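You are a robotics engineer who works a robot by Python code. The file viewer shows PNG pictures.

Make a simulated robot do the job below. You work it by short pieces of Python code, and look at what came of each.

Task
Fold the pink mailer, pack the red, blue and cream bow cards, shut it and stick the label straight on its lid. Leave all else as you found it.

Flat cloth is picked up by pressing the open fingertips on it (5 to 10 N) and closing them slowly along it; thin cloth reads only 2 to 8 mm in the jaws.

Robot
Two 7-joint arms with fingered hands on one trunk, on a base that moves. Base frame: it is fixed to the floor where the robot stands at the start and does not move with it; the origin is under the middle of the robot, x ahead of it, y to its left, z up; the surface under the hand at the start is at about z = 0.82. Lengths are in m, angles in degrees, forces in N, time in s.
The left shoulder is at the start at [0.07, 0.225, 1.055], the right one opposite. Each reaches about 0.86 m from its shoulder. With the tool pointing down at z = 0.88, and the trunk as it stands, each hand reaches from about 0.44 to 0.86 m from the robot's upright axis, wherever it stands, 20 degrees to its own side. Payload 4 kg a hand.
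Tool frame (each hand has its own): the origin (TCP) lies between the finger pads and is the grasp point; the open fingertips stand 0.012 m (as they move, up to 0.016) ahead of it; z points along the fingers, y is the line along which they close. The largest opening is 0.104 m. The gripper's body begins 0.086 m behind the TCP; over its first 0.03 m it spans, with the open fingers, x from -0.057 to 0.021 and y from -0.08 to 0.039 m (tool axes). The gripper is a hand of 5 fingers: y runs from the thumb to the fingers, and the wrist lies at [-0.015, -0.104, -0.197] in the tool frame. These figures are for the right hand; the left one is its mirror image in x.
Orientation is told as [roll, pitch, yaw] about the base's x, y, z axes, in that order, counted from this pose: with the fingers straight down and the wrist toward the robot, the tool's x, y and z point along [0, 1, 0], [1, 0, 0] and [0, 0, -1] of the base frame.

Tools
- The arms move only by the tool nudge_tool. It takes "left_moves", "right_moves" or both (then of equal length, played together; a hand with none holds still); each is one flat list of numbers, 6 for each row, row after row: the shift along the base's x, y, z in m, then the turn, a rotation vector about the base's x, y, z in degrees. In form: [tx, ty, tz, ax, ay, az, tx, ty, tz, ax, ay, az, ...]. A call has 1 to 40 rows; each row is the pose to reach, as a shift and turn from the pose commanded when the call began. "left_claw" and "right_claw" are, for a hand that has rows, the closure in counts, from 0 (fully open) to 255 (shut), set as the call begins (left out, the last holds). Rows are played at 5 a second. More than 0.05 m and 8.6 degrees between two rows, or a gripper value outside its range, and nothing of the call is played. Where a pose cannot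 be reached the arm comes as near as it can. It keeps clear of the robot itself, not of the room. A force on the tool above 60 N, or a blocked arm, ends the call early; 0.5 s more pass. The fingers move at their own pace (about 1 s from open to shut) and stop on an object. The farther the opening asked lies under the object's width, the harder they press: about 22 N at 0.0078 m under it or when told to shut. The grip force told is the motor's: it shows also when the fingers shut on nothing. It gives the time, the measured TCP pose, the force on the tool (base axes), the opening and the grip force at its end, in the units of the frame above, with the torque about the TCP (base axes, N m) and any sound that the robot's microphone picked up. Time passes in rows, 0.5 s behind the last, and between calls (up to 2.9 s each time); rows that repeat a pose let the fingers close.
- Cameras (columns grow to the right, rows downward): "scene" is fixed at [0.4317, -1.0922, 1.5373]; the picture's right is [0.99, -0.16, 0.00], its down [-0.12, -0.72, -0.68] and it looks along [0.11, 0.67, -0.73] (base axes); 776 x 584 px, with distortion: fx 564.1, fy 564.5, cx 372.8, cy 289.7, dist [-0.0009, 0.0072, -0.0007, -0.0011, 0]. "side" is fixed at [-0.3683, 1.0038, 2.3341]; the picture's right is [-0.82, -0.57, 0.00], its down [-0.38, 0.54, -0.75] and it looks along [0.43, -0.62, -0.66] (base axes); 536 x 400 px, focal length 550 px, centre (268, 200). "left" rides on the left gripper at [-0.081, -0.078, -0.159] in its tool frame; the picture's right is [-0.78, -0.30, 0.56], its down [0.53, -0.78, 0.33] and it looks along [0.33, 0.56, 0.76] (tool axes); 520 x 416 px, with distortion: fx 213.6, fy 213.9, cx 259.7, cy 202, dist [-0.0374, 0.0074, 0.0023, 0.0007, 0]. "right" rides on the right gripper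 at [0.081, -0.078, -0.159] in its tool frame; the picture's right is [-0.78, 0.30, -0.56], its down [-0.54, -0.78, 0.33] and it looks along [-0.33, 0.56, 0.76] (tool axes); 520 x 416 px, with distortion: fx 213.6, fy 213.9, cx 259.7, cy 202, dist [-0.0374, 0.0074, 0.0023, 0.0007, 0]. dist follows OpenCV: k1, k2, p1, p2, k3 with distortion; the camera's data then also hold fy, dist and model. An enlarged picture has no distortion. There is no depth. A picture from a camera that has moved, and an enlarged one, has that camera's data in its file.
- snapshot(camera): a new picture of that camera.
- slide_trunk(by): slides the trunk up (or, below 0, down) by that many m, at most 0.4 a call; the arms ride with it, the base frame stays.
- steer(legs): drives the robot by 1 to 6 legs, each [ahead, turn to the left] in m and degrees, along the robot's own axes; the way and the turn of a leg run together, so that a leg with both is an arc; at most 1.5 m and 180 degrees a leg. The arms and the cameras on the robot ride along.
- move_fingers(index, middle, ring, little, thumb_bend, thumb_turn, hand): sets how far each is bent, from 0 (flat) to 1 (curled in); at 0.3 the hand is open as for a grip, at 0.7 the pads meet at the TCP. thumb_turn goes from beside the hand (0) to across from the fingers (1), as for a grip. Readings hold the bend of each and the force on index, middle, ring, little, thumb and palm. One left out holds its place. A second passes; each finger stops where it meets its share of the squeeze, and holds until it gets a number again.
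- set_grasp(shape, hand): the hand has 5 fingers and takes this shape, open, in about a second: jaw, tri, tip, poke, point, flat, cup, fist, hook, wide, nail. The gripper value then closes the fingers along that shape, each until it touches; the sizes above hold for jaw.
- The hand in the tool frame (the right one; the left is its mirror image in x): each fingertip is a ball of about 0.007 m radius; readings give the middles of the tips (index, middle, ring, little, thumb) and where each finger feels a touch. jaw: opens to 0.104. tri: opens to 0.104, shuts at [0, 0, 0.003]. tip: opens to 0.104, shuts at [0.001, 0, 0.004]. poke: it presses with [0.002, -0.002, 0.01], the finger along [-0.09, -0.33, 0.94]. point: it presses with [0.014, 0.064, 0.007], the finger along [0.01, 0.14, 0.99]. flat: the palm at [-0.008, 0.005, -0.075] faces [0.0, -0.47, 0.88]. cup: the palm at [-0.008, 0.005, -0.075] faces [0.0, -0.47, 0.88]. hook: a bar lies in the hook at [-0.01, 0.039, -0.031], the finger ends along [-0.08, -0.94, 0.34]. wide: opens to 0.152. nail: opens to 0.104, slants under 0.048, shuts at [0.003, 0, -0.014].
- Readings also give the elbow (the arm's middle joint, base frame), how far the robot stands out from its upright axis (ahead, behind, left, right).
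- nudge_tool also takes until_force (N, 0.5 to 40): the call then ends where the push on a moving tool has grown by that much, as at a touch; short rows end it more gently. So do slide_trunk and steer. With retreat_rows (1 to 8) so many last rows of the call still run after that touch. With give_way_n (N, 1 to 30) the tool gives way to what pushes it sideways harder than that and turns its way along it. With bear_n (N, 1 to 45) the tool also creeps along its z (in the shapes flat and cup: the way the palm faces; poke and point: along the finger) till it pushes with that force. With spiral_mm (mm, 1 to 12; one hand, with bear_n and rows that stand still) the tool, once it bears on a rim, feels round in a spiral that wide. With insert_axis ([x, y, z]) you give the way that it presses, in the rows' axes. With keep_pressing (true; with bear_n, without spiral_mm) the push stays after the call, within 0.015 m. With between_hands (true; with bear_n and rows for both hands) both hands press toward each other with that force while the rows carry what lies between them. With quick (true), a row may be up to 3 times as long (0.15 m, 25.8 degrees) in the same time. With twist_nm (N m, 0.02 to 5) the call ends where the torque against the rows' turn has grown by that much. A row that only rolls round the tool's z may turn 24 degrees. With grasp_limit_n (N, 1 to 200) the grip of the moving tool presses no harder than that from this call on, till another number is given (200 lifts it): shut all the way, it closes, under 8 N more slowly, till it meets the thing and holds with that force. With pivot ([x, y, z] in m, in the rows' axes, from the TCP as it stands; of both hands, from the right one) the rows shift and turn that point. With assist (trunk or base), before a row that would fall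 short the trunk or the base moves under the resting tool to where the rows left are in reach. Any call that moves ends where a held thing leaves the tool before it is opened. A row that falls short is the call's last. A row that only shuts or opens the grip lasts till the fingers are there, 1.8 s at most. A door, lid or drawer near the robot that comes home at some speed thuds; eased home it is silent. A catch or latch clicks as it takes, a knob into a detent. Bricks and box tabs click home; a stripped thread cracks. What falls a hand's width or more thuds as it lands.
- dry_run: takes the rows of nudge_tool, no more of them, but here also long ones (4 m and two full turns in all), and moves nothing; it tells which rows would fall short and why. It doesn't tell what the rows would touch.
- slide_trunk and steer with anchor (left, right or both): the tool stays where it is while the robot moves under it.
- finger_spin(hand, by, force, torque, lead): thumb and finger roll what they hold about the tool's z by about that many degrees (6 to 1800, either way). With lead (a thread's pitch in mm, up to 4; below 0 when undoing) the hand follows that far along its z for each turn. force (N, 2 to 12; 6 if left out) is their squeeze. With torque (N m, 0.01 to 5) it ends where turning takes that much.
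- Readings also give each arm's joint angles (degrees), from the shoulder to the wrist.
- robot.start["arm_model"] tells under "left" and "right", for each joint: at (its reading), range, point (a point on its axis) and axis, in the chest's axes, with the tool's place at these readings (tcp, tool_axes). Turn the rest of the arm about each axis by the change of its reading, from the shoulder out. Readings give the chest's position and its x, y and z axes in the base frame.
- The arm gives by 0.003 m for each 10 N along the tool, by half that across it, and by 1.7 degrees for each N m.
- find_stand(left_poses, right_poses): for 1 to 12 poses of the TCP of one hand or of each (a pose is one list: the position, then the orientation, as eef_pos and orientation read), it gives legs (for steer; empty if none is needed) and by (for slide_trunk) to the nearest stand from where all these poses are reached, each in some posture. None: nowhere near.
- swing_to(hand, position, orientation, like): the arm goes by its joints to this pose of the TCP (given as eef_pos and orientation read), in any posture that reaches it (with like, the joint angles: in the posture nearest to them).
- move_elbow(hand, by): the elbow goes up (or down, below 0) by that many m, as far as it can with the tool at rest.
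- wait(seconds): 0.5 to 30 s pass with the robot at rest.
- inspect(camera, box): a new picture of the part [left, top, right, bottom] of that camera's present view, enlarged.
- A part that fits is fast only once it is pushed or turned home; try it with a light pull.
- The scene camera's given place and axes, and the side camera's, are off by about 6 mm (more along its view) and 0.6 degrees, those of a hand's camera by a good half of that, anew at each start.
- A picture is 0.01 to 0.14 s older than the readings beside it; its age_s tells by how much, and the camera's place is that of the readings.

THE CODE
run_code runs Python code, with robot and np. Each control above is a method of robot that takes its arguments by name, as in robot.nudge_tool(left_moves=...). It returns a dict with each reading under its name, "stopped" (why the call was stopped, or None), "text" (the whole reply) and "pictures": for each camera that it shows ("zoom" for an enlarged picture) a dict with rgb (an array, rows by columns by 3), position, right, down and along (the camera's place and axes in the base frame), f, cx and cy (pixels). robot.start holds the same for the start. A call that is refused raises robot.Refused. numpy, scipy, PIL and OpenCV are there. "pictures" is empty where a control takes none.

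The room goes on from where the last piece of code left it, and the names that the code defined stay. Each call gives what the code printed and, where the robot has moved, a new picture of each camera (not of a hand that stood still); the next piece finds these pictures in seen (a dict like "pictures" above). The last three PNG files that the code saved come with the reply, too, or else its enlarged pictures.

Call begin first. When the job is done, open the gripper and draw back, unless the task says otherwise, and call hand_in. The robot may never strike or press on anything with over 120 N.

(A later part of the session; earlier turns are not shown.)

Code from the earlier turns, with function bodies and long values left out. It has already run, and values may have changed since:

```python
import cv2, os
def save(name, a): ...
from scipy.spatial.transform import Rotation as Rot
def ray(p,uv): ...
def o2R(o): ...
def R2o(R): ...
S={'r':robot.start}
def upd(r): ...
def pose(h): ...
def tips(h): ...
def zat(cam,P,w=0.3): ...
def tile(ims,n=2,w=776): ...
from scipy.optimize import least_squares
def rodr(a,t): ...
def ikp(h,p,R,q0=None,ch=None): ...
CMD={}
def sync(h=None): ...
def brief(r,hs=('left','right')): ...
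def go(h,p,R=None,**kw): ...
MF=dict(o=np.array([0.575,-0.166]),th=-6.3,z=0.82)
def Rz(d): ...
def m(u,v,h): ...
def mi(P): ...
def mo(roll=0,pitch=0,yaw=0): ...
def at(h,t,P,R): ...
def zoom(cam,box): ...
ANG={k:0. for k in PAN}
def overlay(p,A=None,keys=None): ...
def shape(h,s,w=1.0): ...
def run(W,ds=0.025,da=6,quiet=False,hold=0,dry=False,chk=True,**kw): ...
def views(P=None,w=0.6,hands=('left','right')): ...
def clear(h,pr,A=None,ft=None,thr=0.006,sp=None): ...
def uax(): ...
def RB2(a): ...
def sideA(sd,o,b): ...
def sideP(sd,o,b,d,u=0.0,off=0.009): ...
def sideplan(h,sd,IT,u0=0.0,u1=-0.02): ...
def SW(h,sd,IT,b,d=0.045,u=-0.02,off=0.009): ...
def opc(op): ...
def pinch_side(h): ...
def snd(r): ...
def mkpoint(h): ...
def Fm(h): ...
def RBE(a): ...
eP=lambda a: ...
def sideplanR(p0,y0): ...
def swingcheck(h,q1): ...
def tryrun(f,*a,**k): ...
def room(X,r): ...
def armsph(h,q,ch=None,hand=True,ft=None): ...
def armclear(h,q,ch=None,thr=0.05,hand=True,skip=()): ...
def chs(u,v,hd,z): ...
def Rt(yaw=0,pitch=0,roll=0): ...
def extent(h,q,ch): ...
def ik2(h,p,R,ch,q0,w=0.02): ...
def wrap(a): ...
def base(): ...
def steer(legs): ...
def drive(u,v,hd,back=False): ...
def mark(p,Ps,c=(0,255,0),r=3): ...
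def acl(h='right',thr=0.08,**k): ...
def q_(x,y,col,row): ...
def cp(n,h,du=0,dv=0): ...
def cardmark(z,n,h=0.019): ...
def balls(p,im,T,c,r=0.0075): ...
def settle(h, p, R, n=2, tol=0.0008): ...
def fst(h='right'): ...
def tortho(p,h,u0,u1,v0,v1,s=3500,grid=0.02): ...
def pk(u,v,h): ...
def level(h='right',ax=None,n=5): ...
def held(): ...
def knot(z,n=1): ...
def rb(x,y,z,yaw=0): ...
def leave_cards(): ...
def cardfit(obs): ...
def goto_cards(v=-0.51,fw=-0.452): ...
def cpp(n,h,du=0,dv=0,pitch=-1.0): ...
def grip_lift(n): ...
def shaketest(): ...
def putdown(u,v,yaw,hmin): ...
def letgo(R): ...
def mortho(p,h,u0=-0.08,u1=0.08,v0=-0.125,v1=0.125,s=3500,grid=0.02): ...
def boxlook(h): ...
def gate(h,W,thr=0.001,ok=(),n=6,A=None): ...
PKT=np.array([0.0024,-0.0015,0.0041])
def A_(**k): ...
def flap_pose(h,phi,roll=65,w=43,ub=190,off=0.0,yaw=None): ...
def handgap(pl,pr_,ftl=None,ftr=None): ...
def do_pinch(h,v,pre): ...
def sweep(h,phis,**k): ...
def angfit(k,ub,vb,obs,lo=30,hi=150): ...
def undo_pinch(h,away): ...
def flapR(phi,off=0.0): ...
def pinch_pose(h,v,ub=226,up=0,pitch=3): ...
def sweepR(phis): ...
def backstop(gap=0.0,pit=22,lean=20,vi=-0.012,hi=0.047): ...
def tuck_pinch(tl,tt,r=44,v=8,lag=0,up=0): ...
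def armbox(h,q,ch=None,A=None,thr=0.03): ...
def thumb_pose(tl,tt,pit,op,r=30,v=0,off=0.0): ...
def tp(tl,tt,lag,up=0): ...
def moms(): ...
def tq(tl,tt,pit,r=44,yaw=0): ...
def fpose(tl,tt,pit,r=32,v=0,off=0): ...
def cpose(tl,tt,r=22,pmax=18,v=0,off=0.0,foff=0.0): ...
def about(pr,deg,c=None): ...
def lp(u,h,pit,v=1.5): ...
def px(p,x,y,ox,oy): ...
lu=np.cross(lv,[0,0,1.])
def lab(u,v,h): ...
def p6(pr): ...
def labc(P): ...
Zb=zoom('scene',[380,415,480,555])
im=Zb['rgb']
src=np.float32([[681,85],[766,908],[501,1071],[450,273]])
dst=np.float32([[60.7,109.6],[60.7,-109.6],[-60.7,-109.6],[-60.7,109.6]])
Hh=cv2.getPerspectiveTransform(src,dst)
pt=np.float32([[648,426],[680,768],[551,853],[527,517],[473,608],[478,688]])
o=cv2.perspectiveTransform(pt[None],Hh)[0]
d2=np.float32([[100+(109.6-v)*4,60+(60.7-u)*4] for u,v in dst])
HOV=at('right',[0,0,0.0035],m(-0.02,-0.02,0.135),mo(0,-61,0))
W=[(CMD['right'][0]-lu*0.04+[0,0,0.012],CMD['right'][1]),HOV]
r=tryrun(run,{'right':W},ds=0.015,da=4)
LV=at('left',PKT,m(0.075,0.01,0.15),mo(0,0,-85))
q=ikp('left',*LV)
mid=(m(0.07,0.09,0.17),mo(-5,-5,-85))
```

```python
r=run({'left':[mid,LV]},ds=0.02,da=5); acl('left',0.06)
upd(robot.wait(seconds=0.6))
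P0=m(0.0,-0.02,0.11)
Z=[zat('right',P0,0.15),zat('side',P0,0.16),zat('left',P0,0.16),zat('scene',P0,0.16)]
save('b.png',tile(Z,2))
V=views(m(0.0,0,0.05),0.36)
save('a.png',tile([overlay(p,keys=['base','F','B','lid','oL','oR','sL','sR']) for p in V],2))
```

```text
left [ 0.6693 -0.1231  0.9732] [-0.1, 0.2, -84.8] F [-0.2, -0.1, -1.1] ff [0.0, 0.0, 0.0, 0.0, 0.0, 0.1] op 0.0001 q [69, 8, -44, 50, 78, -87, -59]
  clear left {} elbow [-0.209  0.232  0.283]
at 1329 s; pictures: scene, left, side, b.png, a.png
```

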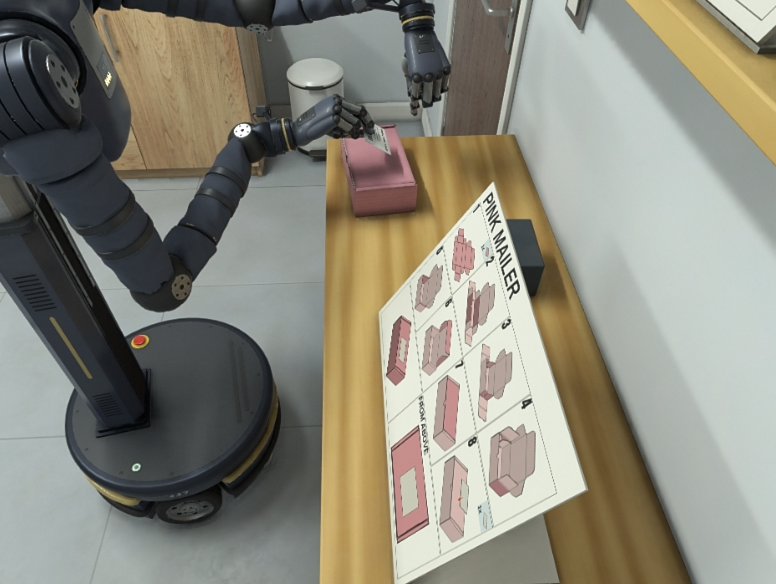

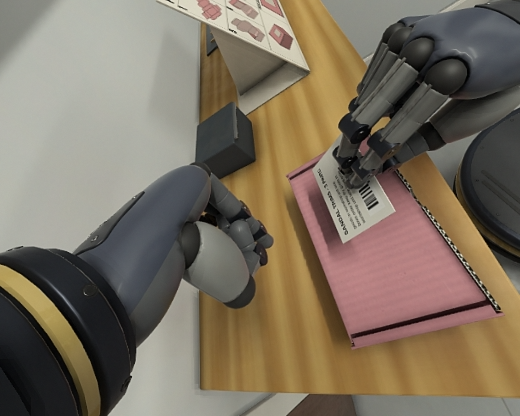

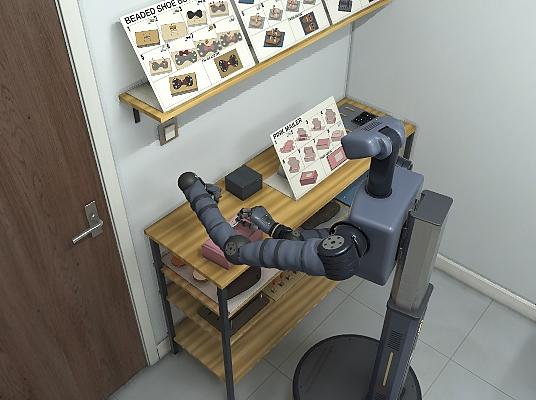

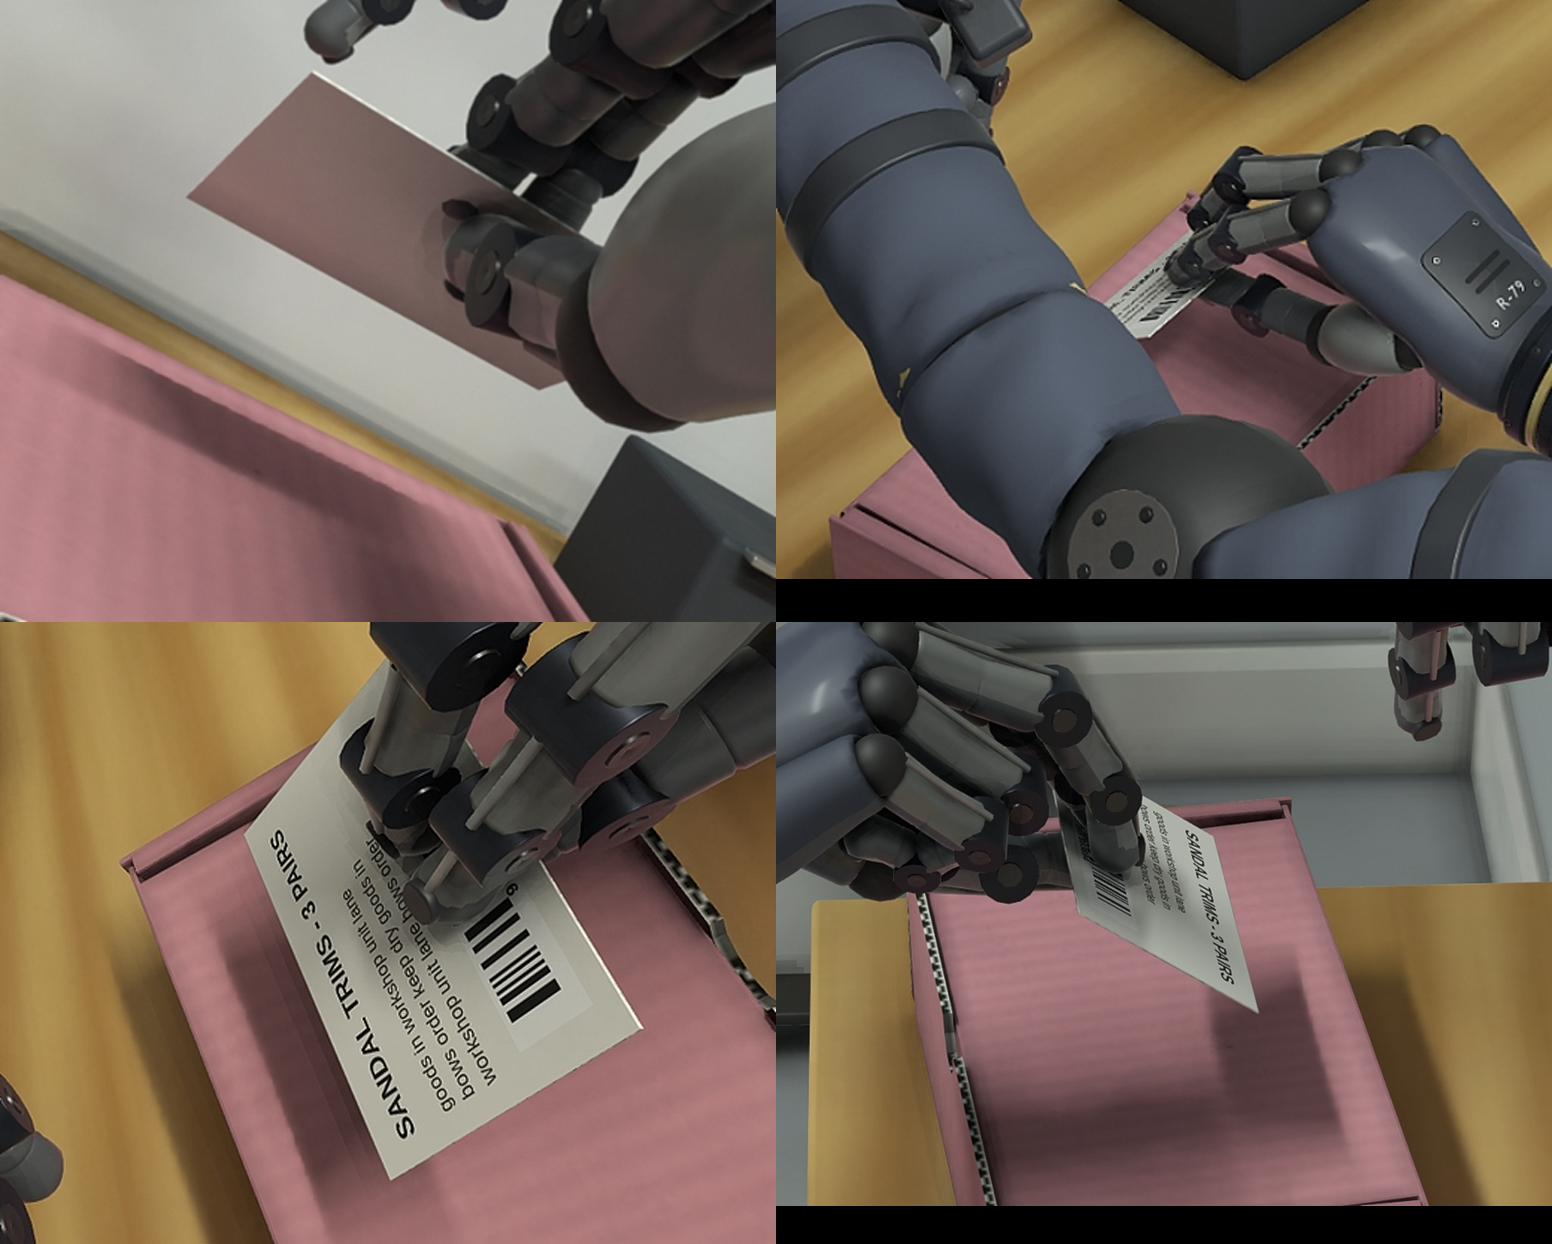

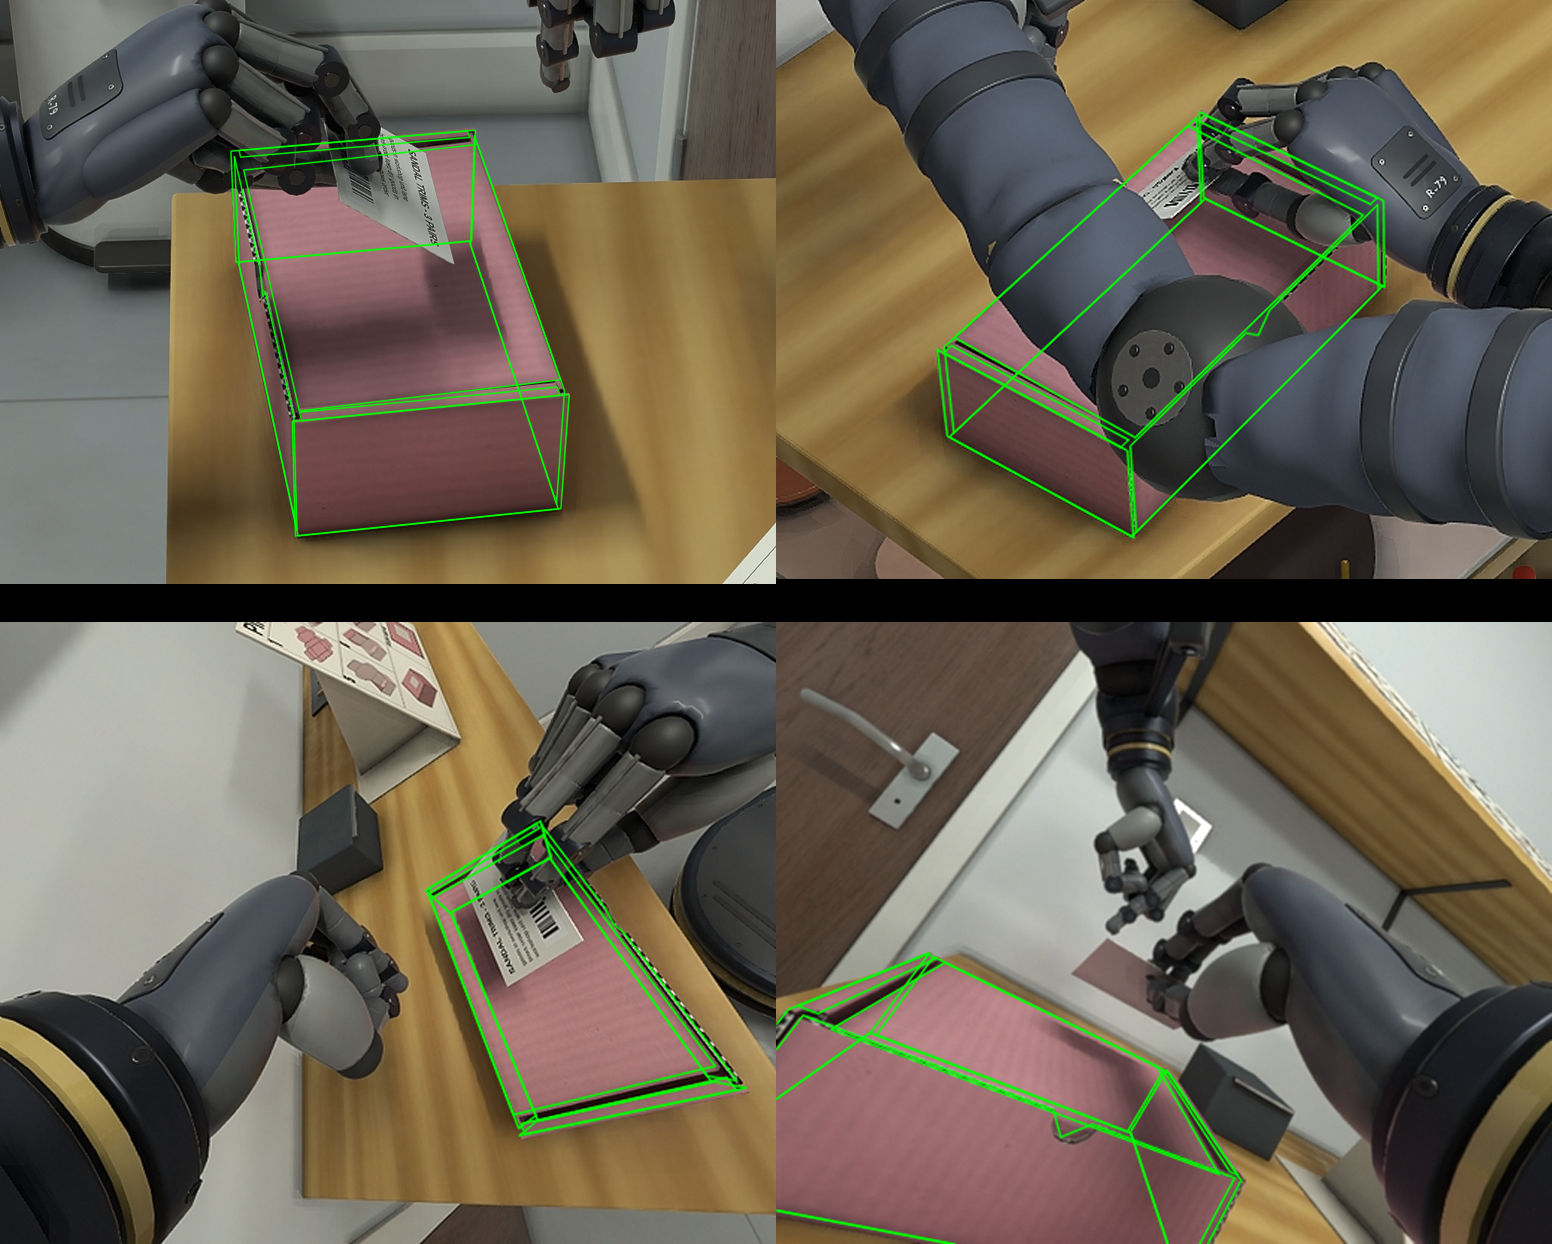

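```python
LQ={'BL':(30,45,0),'BR':(30,-45,0),'FR':(-30,-45,0),'FL':(-30,45,0)}
def labfit(ob,x0):
    def pts(x): 
        R=Rz(MF['th'])@Rot.from_euler('ZYX',x[3:],degrees=True).as_matrix(); c=m(*(x[:3]/1e3)); return {k:c+R@(np.array(v)/1e3) for k,v in LQ.items()},c,R
    def f(x):
        P=pts(x)[0]; e=[]
        for k,(p,uv) in ob:
            d=ray(p,uv)[0]; w=P[k]-np.array(p['position']); e+=list((w-d*(d@w))*1000)
        return e
    s=least_squares(f,np.array(x0,float)); P,c,R=pts(s.x)
    print('centre',s.x[:3].round(1),'yaw,pitch,roll',s.x[3:].round(1),'res',np.linalg.norm(np.reshape(s.fun,(-1,3)),axis=1).round(1))
    print({k:(mi(v)*1000).round(1).tolist() for k,v in P.items()})
    return c,R
ob=[('BL',px(Z[0],187,197,0,0)),('FL',px(Z[0],314,71,0,0)),('BR',px(Z[0],539,390,0,0)),('FL',px(Z[1],1141,339,776,0)),
('BL',px(Z[2],391,1180,0,622)),('FL',px(Z[2],643,1028,0,622)),('BR',px(Z[2],245,834,0,622)),('BL',px(Z[3],1212,834,776,622)),('BR',px(Z[3],1258,1013,776,622)),('FR',px(Z[3],1079,914,776,622))]
c,R=labfit(ob,[0,-20,120,0,35,0])
p,Rh=pose('right'); LH=(Rh.T@(c-p),Rh.T@R); print('in hand',LH[0]*1000)
print((mi(tips('right'))*1000).round(1))
zl=zat('left',m(0,0,0.06),0.34); zs=zat('scene',m(0,0,0.06),0.3)
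save('a.png',np.vstack([mortho(z,0.0645,s=4000) for z in (zl,zs)]))
```

```text
centre [ -5.9 -18.9 123.9] yaw,pitch,roll [-2.9 35.5 -0.5] res [2.  2.2 1.8 2.1 1.4 1.4 1.3 1.1 0.3 0.7]
{'BL': [20.5, 24.9, 106.1], 'BR': [16.5, -65.1, 106.8], 'FR': [-32.3, -62.6, 141.6], 'FL': [-28.3, 27.3, 140.9]}
in hand [ 0.7399 -2.788  19.5924]
[[-15.6 -12.  137.5]
 [-16.6 -28.7 137.9]
 [-81.2 -44.9 164.2]
 [-86.5 -57.7 165. ]
 [-23.  -19.2 128.7]]
at 1329 s; pictures: a.png
```

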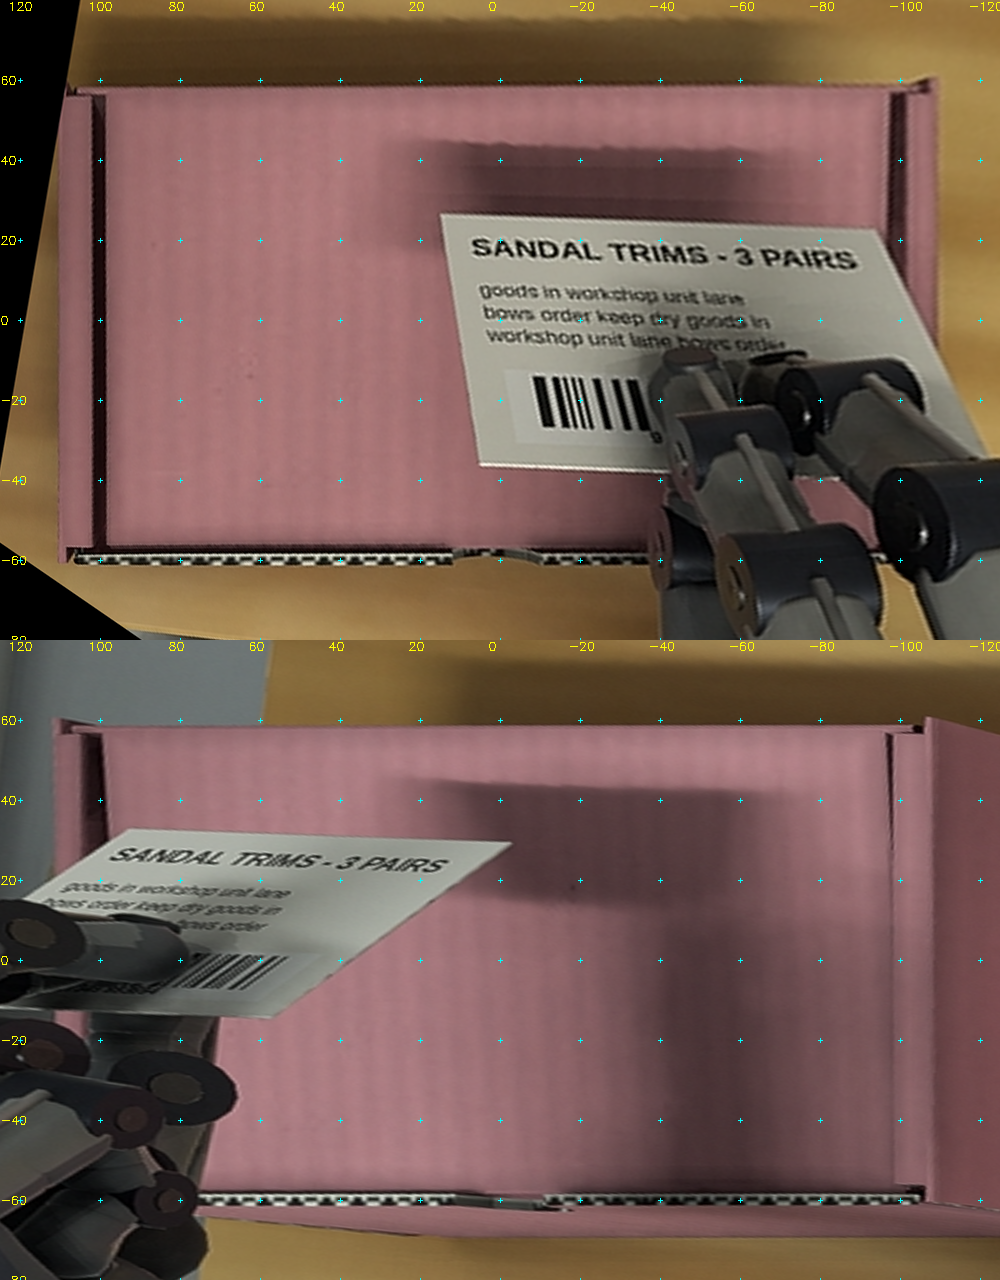

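```python
p,Rh=pose('right')
FE=Rh.T@(c+R@np.array([0.030,0,0])-p)   # far-edge middle in the tool frame
print('far edge in tool',FE*1000)
Rp=mo(0,-59,2.1)
def fe(u,v,h,Rr=None):
    Rr=Rp if Rr is None else Rr
    return (m(u/1e3,v/1e3,h/1e3)-Rr@FE,Rr)
P1=fe(29.2,-19.5,68.5)
print((mi(P1[0])*1000).round(1),clear('right',P1,thr=0.02),handgap(pose('left'),P1))
r=tryrun(go,'right',*P1,ds=0.006,da=2); settle('right',*P1); upd(robot.wait(seconds=0.6))
P0=m(0.01,-0.02,0.075)
Z=[zat('right',P0,0.15),zat('side',P0,0.16),zat('left',P0,0.16),zat('scene',P0,0.16)]
p,Rh=pose('right'); cc=p+Rh@LH[0]; RR=Rh@LH[1]
save('b.png',tile([mark(z,[cc+RR@(np.array(v)/1e3) for v in LQ.values()]) for z in Z],2))
zl=zat('left',m(0,0,0.06),0.34); zs=zat('scene',m(0,0,0.06),0.3)
save('a.png',np.vstack([mortho(z,0.0645,s=4000) for z in (zl,zs)]))
print((mi(tips('right'))*1000).round(1))
```

```text
far edge in tool [-0.5827 -6.1921 49.3693]
[ -9.9 -20.4  99.2] {} ('ind2', 'mid1', 79)
  right [ 0.582  -0.1522  0.9177] [0.1, -59.1, 2.3] F [0.1, 0.6, 0.0] ff [2.2, 1.9, 0.0, 0.0, 4.0, 0.0] op 0.0001 q [11, 6, -52, 100, -77, -56, 80]
  settled [ 0.  -1.8  0.3]
[[ -4.  -14.1 101.2]
 [ -4.5 -30.8 101.6]
 [-67.6 -49.1 130.1]
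 [-72.5 -62.  131.1]
 [-11.4 -21.6  92.7]]
at 1333 s; pictures: scene, right, side, b.png, a.png
```

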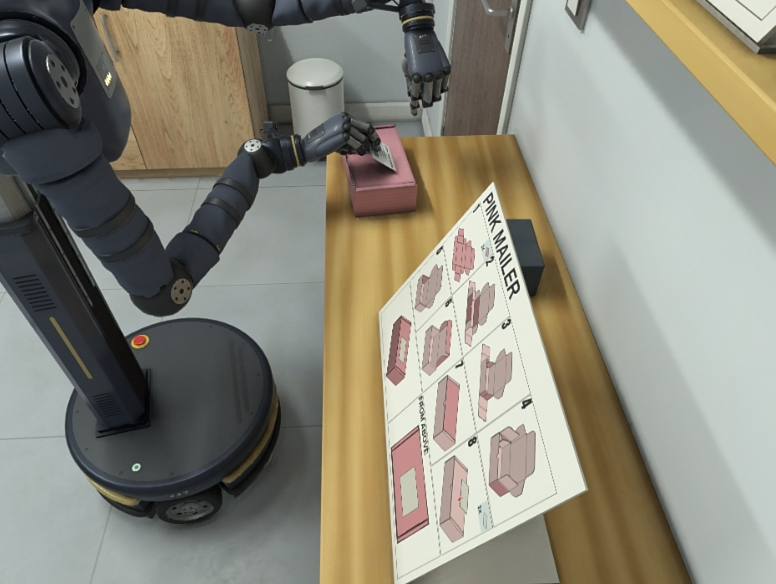

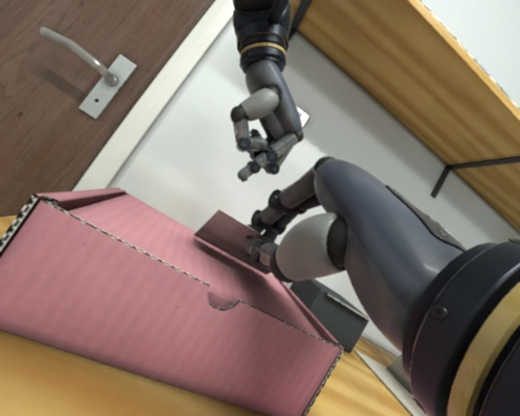

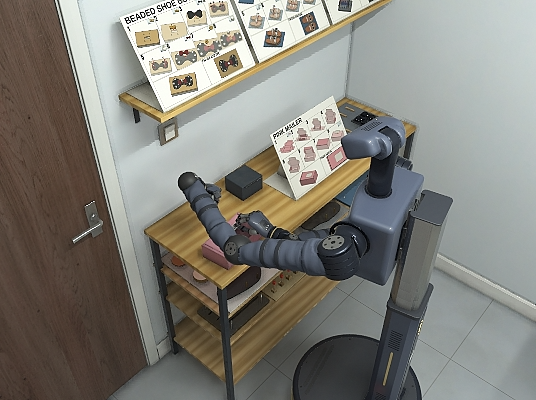

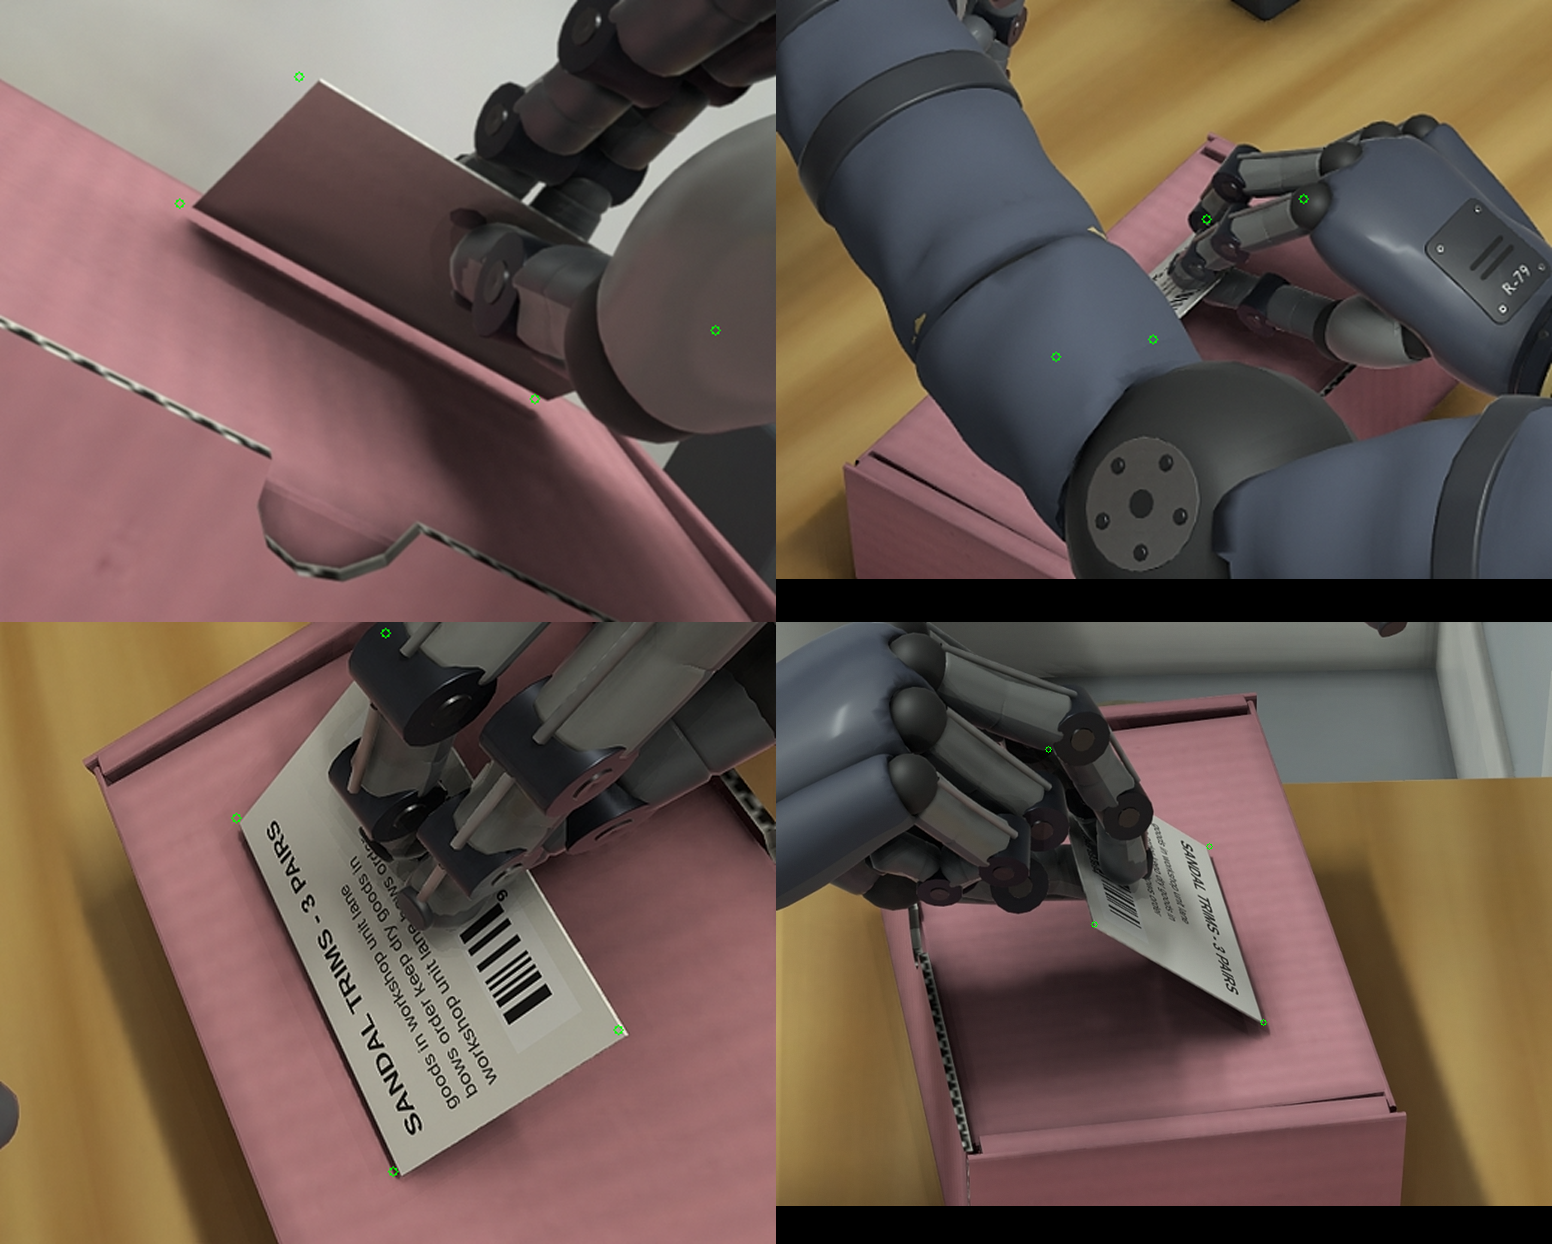

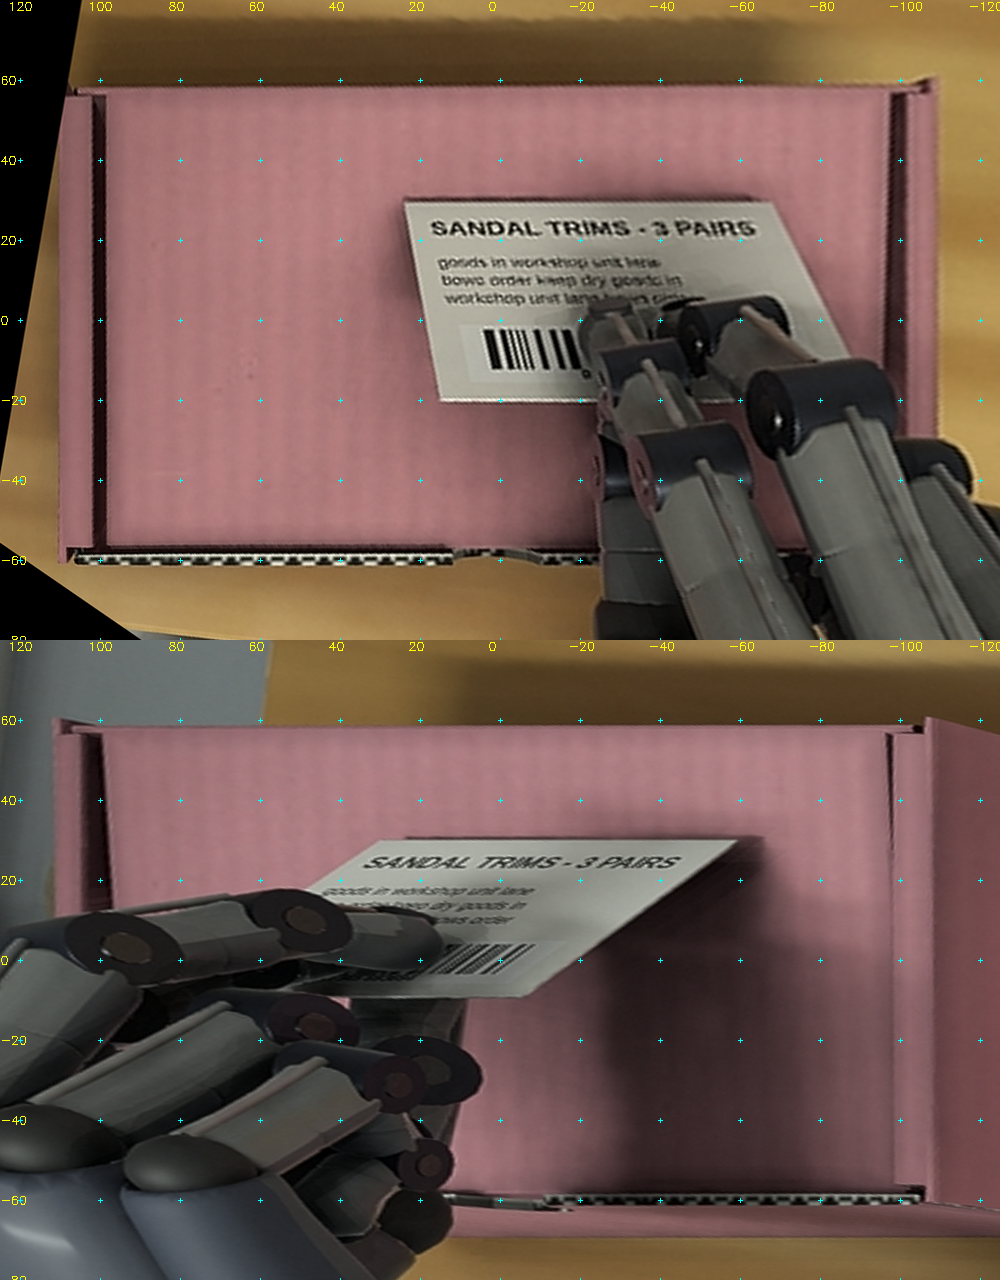

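```python
sync('right'); p0,R0=CMD['right']
W=[(p0+[0,0,-0.0045]-uax()*0.0005,R0),(p0+[0,0,-0.011]-uax()*0.004,R0),(p0+[0,0,-0.0165]-uax()*0.0062,R0)]
for w in W: print(clear('right',w,thr=0.012))
r=tryrun(run,{'right':W},ds=0.0015,until_force=3); print(r.get('right_touch'),[l for l in r['text'].split('\n') if 'sound' in l])
r=upd(robot.wait(seconds=1)); brief(r,['right']); print((mi(tips('right'))*1000).round(1))
P0=m(0.0,-0.02,0.07)
Z=[zat('right',P0,0.15),zat('left',P0,0.16),zat('scene',P0,0.16)]
save('b.png',tile(Z,2))
zl=zat('left',m(0,0,0.06),0.34); zs=zat('scene',m(0,0,0.06),0.3)
save('a.png',np.vstack([mortho(z,0.0645,s=4000) for z in (zl,zs)]))
```

```text
{}
{'lid': ('thumb2', 9.6)}
{'F': ('thumb1', 8.8), 'lid': ('thumb2', 4.2), 'tuck': ('thumb1', 11.1)}
  off right 0.0015 59.1
  right [ 0.5753 -0.1509  0.9037] [0.1, -59.1, 2.1] F [-0.4, -0.6, 0.6] ff [2.7, 2.5, 0.0, 0.1, 4.8, 0.1] op 0.0001 q [9, 7, -53, 99, -80, -56, 83]
[[0.0072, -0.0006, 0.0048], [-0.0076, -0.0005, 0.0052], None, None, [-0.0006, -0.0035, 0.0014]] []
  right [ 0.5753 -0.151   0.9035] [0.0, -59.1, 2.2] F [-0.39, -0.03, 0.8] ff [2.8, 2.6, 0.0, 0.1, 4.7, 0.0] op 0.0001 q [9, 7, -53, 99, -80, -56, 83]
[[-14.6 -12.7  89.2]
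 [-14.6 -29.5  89.2]
 [-70.8 -49.9  49.7]
 [-73.7 -63.   46. ]
 [-10.  -21.1  77.7]]
at 1337 s; pictures: scene, right, side, b.png, a.png
```

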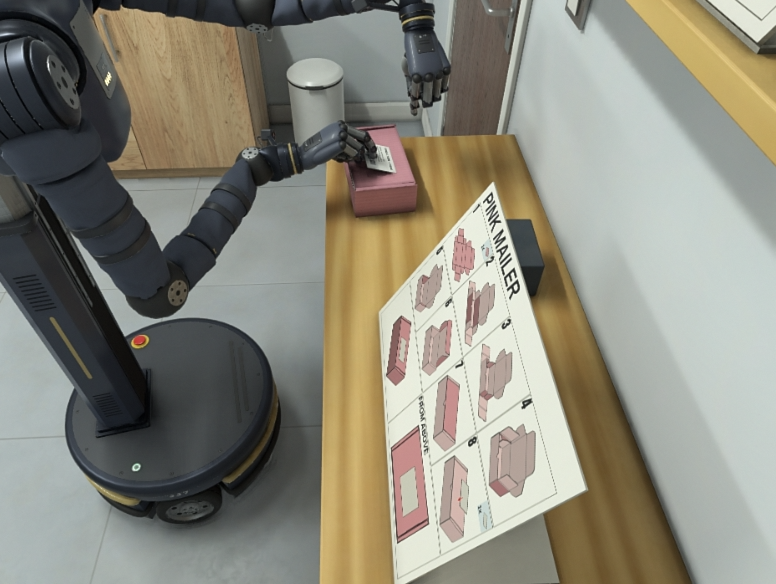

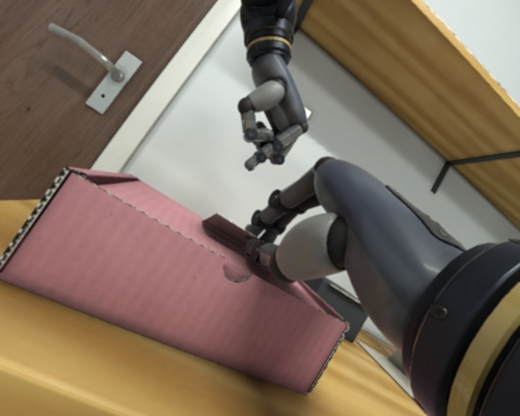

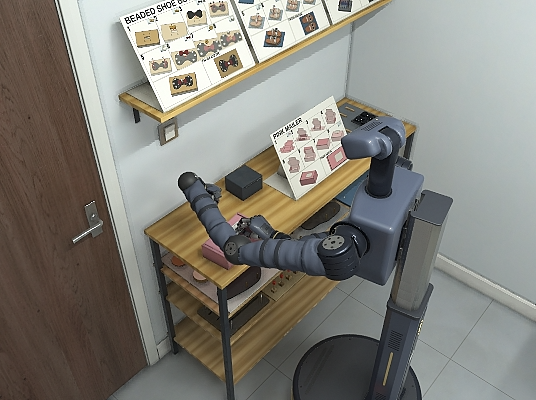

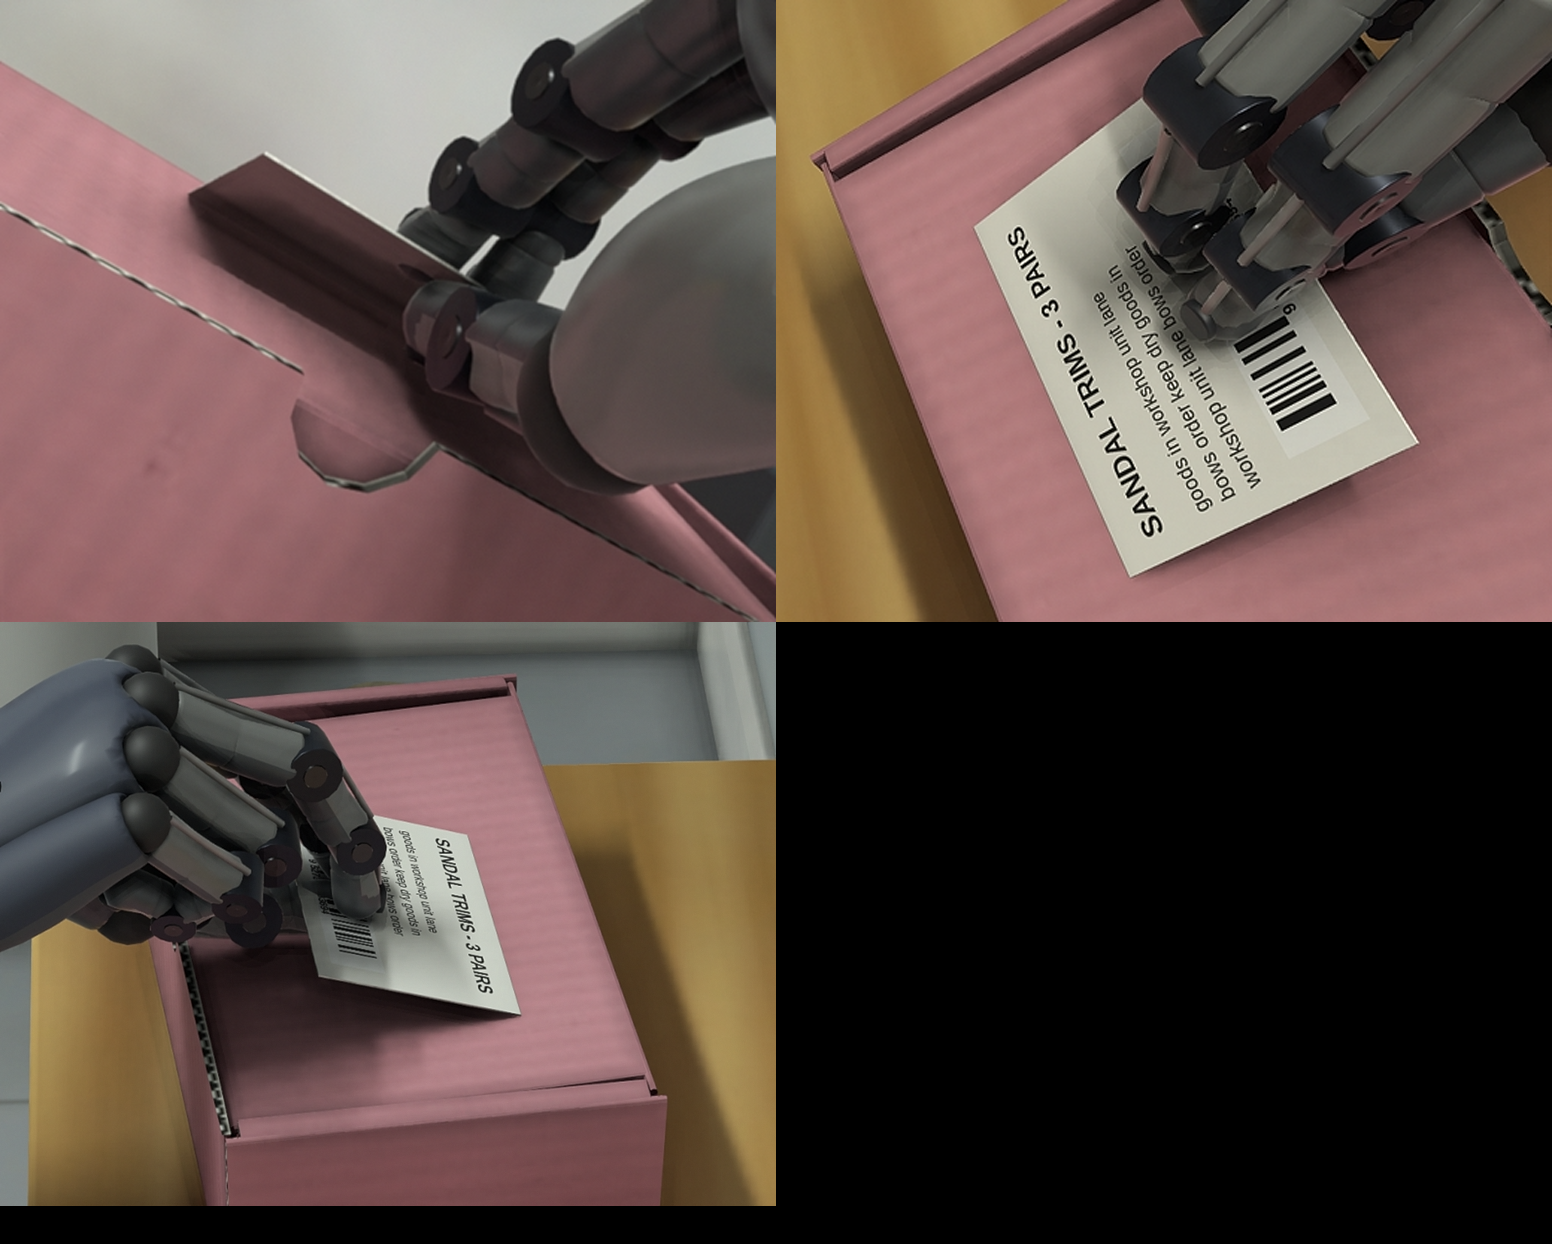

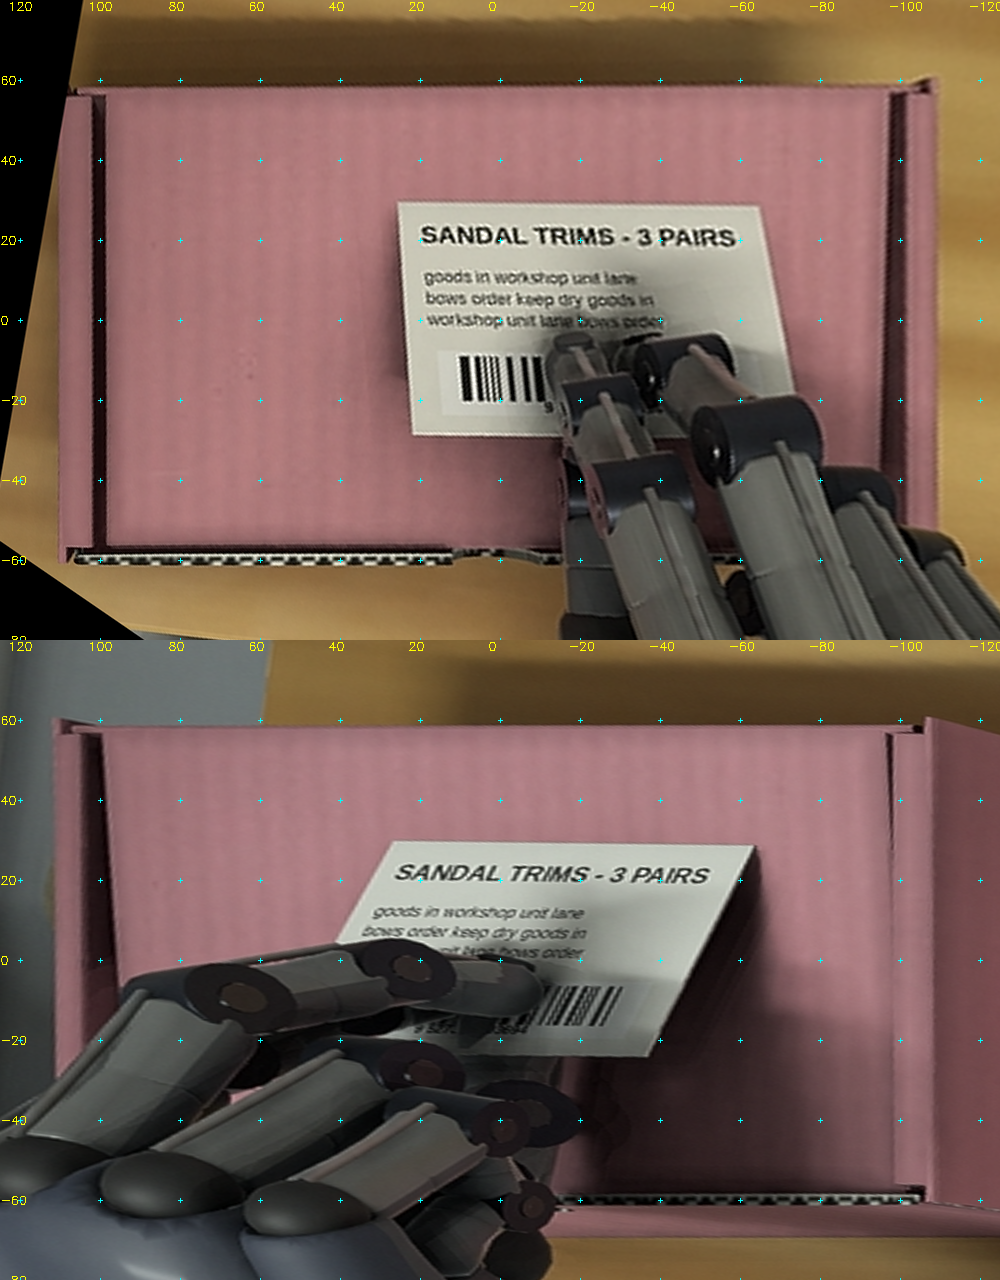

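```python
R0=np.array([[0,1,0],[1,0,0],[0,0,-1.]])
import types
used={}
def names(co):
    s=set(co.co_names)
    for k in co.co_consts:
        if isinstance(k,types.CodeType): s|=names(k)
    return s
for n_,f_ in list(globals().items()):
    if isinstance(f_,types.FunctionType):
        for g_ in names(f_.__code__):
            if g_ in globals() and not isinstance(globals()[g_],(types.FunctionType,types.ModuleType,type)): used.setdefault(g_,[]).append(n_)
print({k:v[:4] for k,v in used.items()})
sync(); print((mi(tips('right'))*1000).round(1)); print(R2o(CMD['right'][1]),R2o(CMD['left'][1]))
```

```text
{'MF': ['m', 'mi', 'mo', 'top'], 'r_': ['m', 'ik', 'mi', 't_'], 'T': ['proj', 'R2o', 'tips', 'chest'], 'R0': ['o2R', 'R2o'], 'S': ['upd', 'pose', 'tips', 'chest'], 'CAL': ['zoom', 'snap'], 'robot': ['zoom', 'snap', 'run', 'grab'], 'CAM0': ['zat', 'look'], '_M': ['fk', 'ik', 'ikp', 'ik2'], 'CMD': ['sync', 'rows_of', 'run', 'rel'], 'CARD': ['cp', 'cardmark', 'cpp'], 'VIEWS': ['grab'], 'TF': ['t_', 'ti', 'slide', 'carry'], 'ANG': ['ptf', 'fit', 'foldF', 'earP'], 'HZ': ['ptf', 'pp', 'polys', 'dpanel'], 'PAN': ['ptf', 'overlay', 'polys', 'dpanel'], 'roll': ['overlay', 'dpanel'], 'LEN': ['spheres'], 'FN': ['spheres'], 'MCP': ['spheres'], 'MID0': ['foldF'], 'Rl': ['foldF'], 'RB0': ['RB'], 'ITL': ['PB'], 'ITR': ['sideplanR', 'swingcheck'], 'R': ['pk'], 'PK': ['pk'], 'HB': ['held'], 'CP': ['cardfit'], 'PKT': ['flap_pose'], 'ftL': ['backstop'], 'FT': ['fpose', 'cpose', 'lp'], 'TT': ['cpose'], 'Lc': ['lab', 'labc'], 'lu': ['lab', 'labc'], 'lv': ['lab', 'labc'], 'LQ': ['labfit'], 'Rp': ['fe'], 'FE': ['fe']}
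[[-10.2 -12.8  85. ]
 [-10.7 -29.5  85.4]
 [-73.8 -47.7 113.9]
 [-78.7 -60.7 114.9]
 [-17.9 -21.3  75.3]]
[  0.  -59.1   2.2] [ -0.1   0.  -84.9]
at 1337 s; pictures: none, as the robot has not moved
```

```python
Rpin=Rz(MF['th'])@rodr([0,1,0],np.radians(9))@o2R([0,-19,-86])
print('finger dir',(Rpin@np.array([0.09,-0.33,0.94]))@Rz(MF['th']), S['r']['left_fingertips'])
def pin(u,v,h): return at('left',PKT,m(u/1e3,v/1e3,h/1e3),Rpin)
for a in [(40,0,110),(24,-6,86),(22,-6,75)]:
    w=pin(*a); print(a,clear('left',w,thr=0.02),handgap(w,pose('right'))); 
q=ikp('left',*pin(22,-6,75)); print(armclear('left',q,thr=0.06))
Wl=[pin(40,0,110),pin(23,-6,86)]
run({'left':Wl},ds=0.015,da=4,dry=True)
assert handgap(Wl[-1],pose('right'))[2]>6
r=run({'left':Wl},ds=0.012,da=4); settle('left',*Wl[-1]); brief(S['r']); print((mi(tips('left'))*1000).round(1)[0])
Pc=m(0.005,-0.015,0.075)
save('b.png',tile([zat('right',Pc,0.15),zat('left',Pc,0.16),zat('scene',Pc,0.16),zat('side',Pc,0.18)],2))
```

```text
finger dir [-0.0676  0.0123 -0.9979] [[-0.002, 0.0, 0.0034], [0.0088, -0.004, -0.0473], [0.0255, -0.006, -0.0544], [0.0364, -0.0089, -0.0618], [-0.0061, -0.0036, -0.0411]]
(40, 0, 110) {} ('ind2', 'ind2', 43)
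(24, -6, 86) {'lid': ('ind2', 14.5)} ('ind2', 'ind2', 20)
(22, -6, 75) {'lid': ('ind2', 3.5)} ('ind2', 'ind2', 18)
left q [ 57.  16. -51.  56. 102. -75. -65.] err 0.0000 0.0 margin 39 elbow [0.35 0.13 1.05] wrist [0.64 0.03 1.05]
{}
dry: ok 9
  left [ 0.6179 -0.134   0.9116] [-9.5, -18.2, -82.4] F [0.2, 0.5, -0.1] ff [0.0, 0.0, 0.0, 0.0, 0.1, 0.0] op 0.0001 q [53, 12, -37, 58, 90, -82, -62]
  settled [-0.8 -0.3 -0.7]
  left [ 0.6166 -0.1364  0.9092] [-9.5, -18.2, -82.5] F [-0.26, 0.07, 0.07] ff [0.0, 0.0, 0.0, 0.0, 0.0, 0.1] op 0.0001 q [53, 12, -37, 57, 90, -82, -62]
  right [ 0.5755 -0.1509  0.9035] [0.0, -59.1, 2.2] F [-0.12, 0.08, 0.0] ff [2.4, 2.4, 0.0, 0.0, 4.5, 0.0] op 0.0001 q [9, 7, -53, 99, -80, -56, 83]
[22.9 -7.5 86.3]
at 1340 s; pictures: scene, left, side, b.png
```

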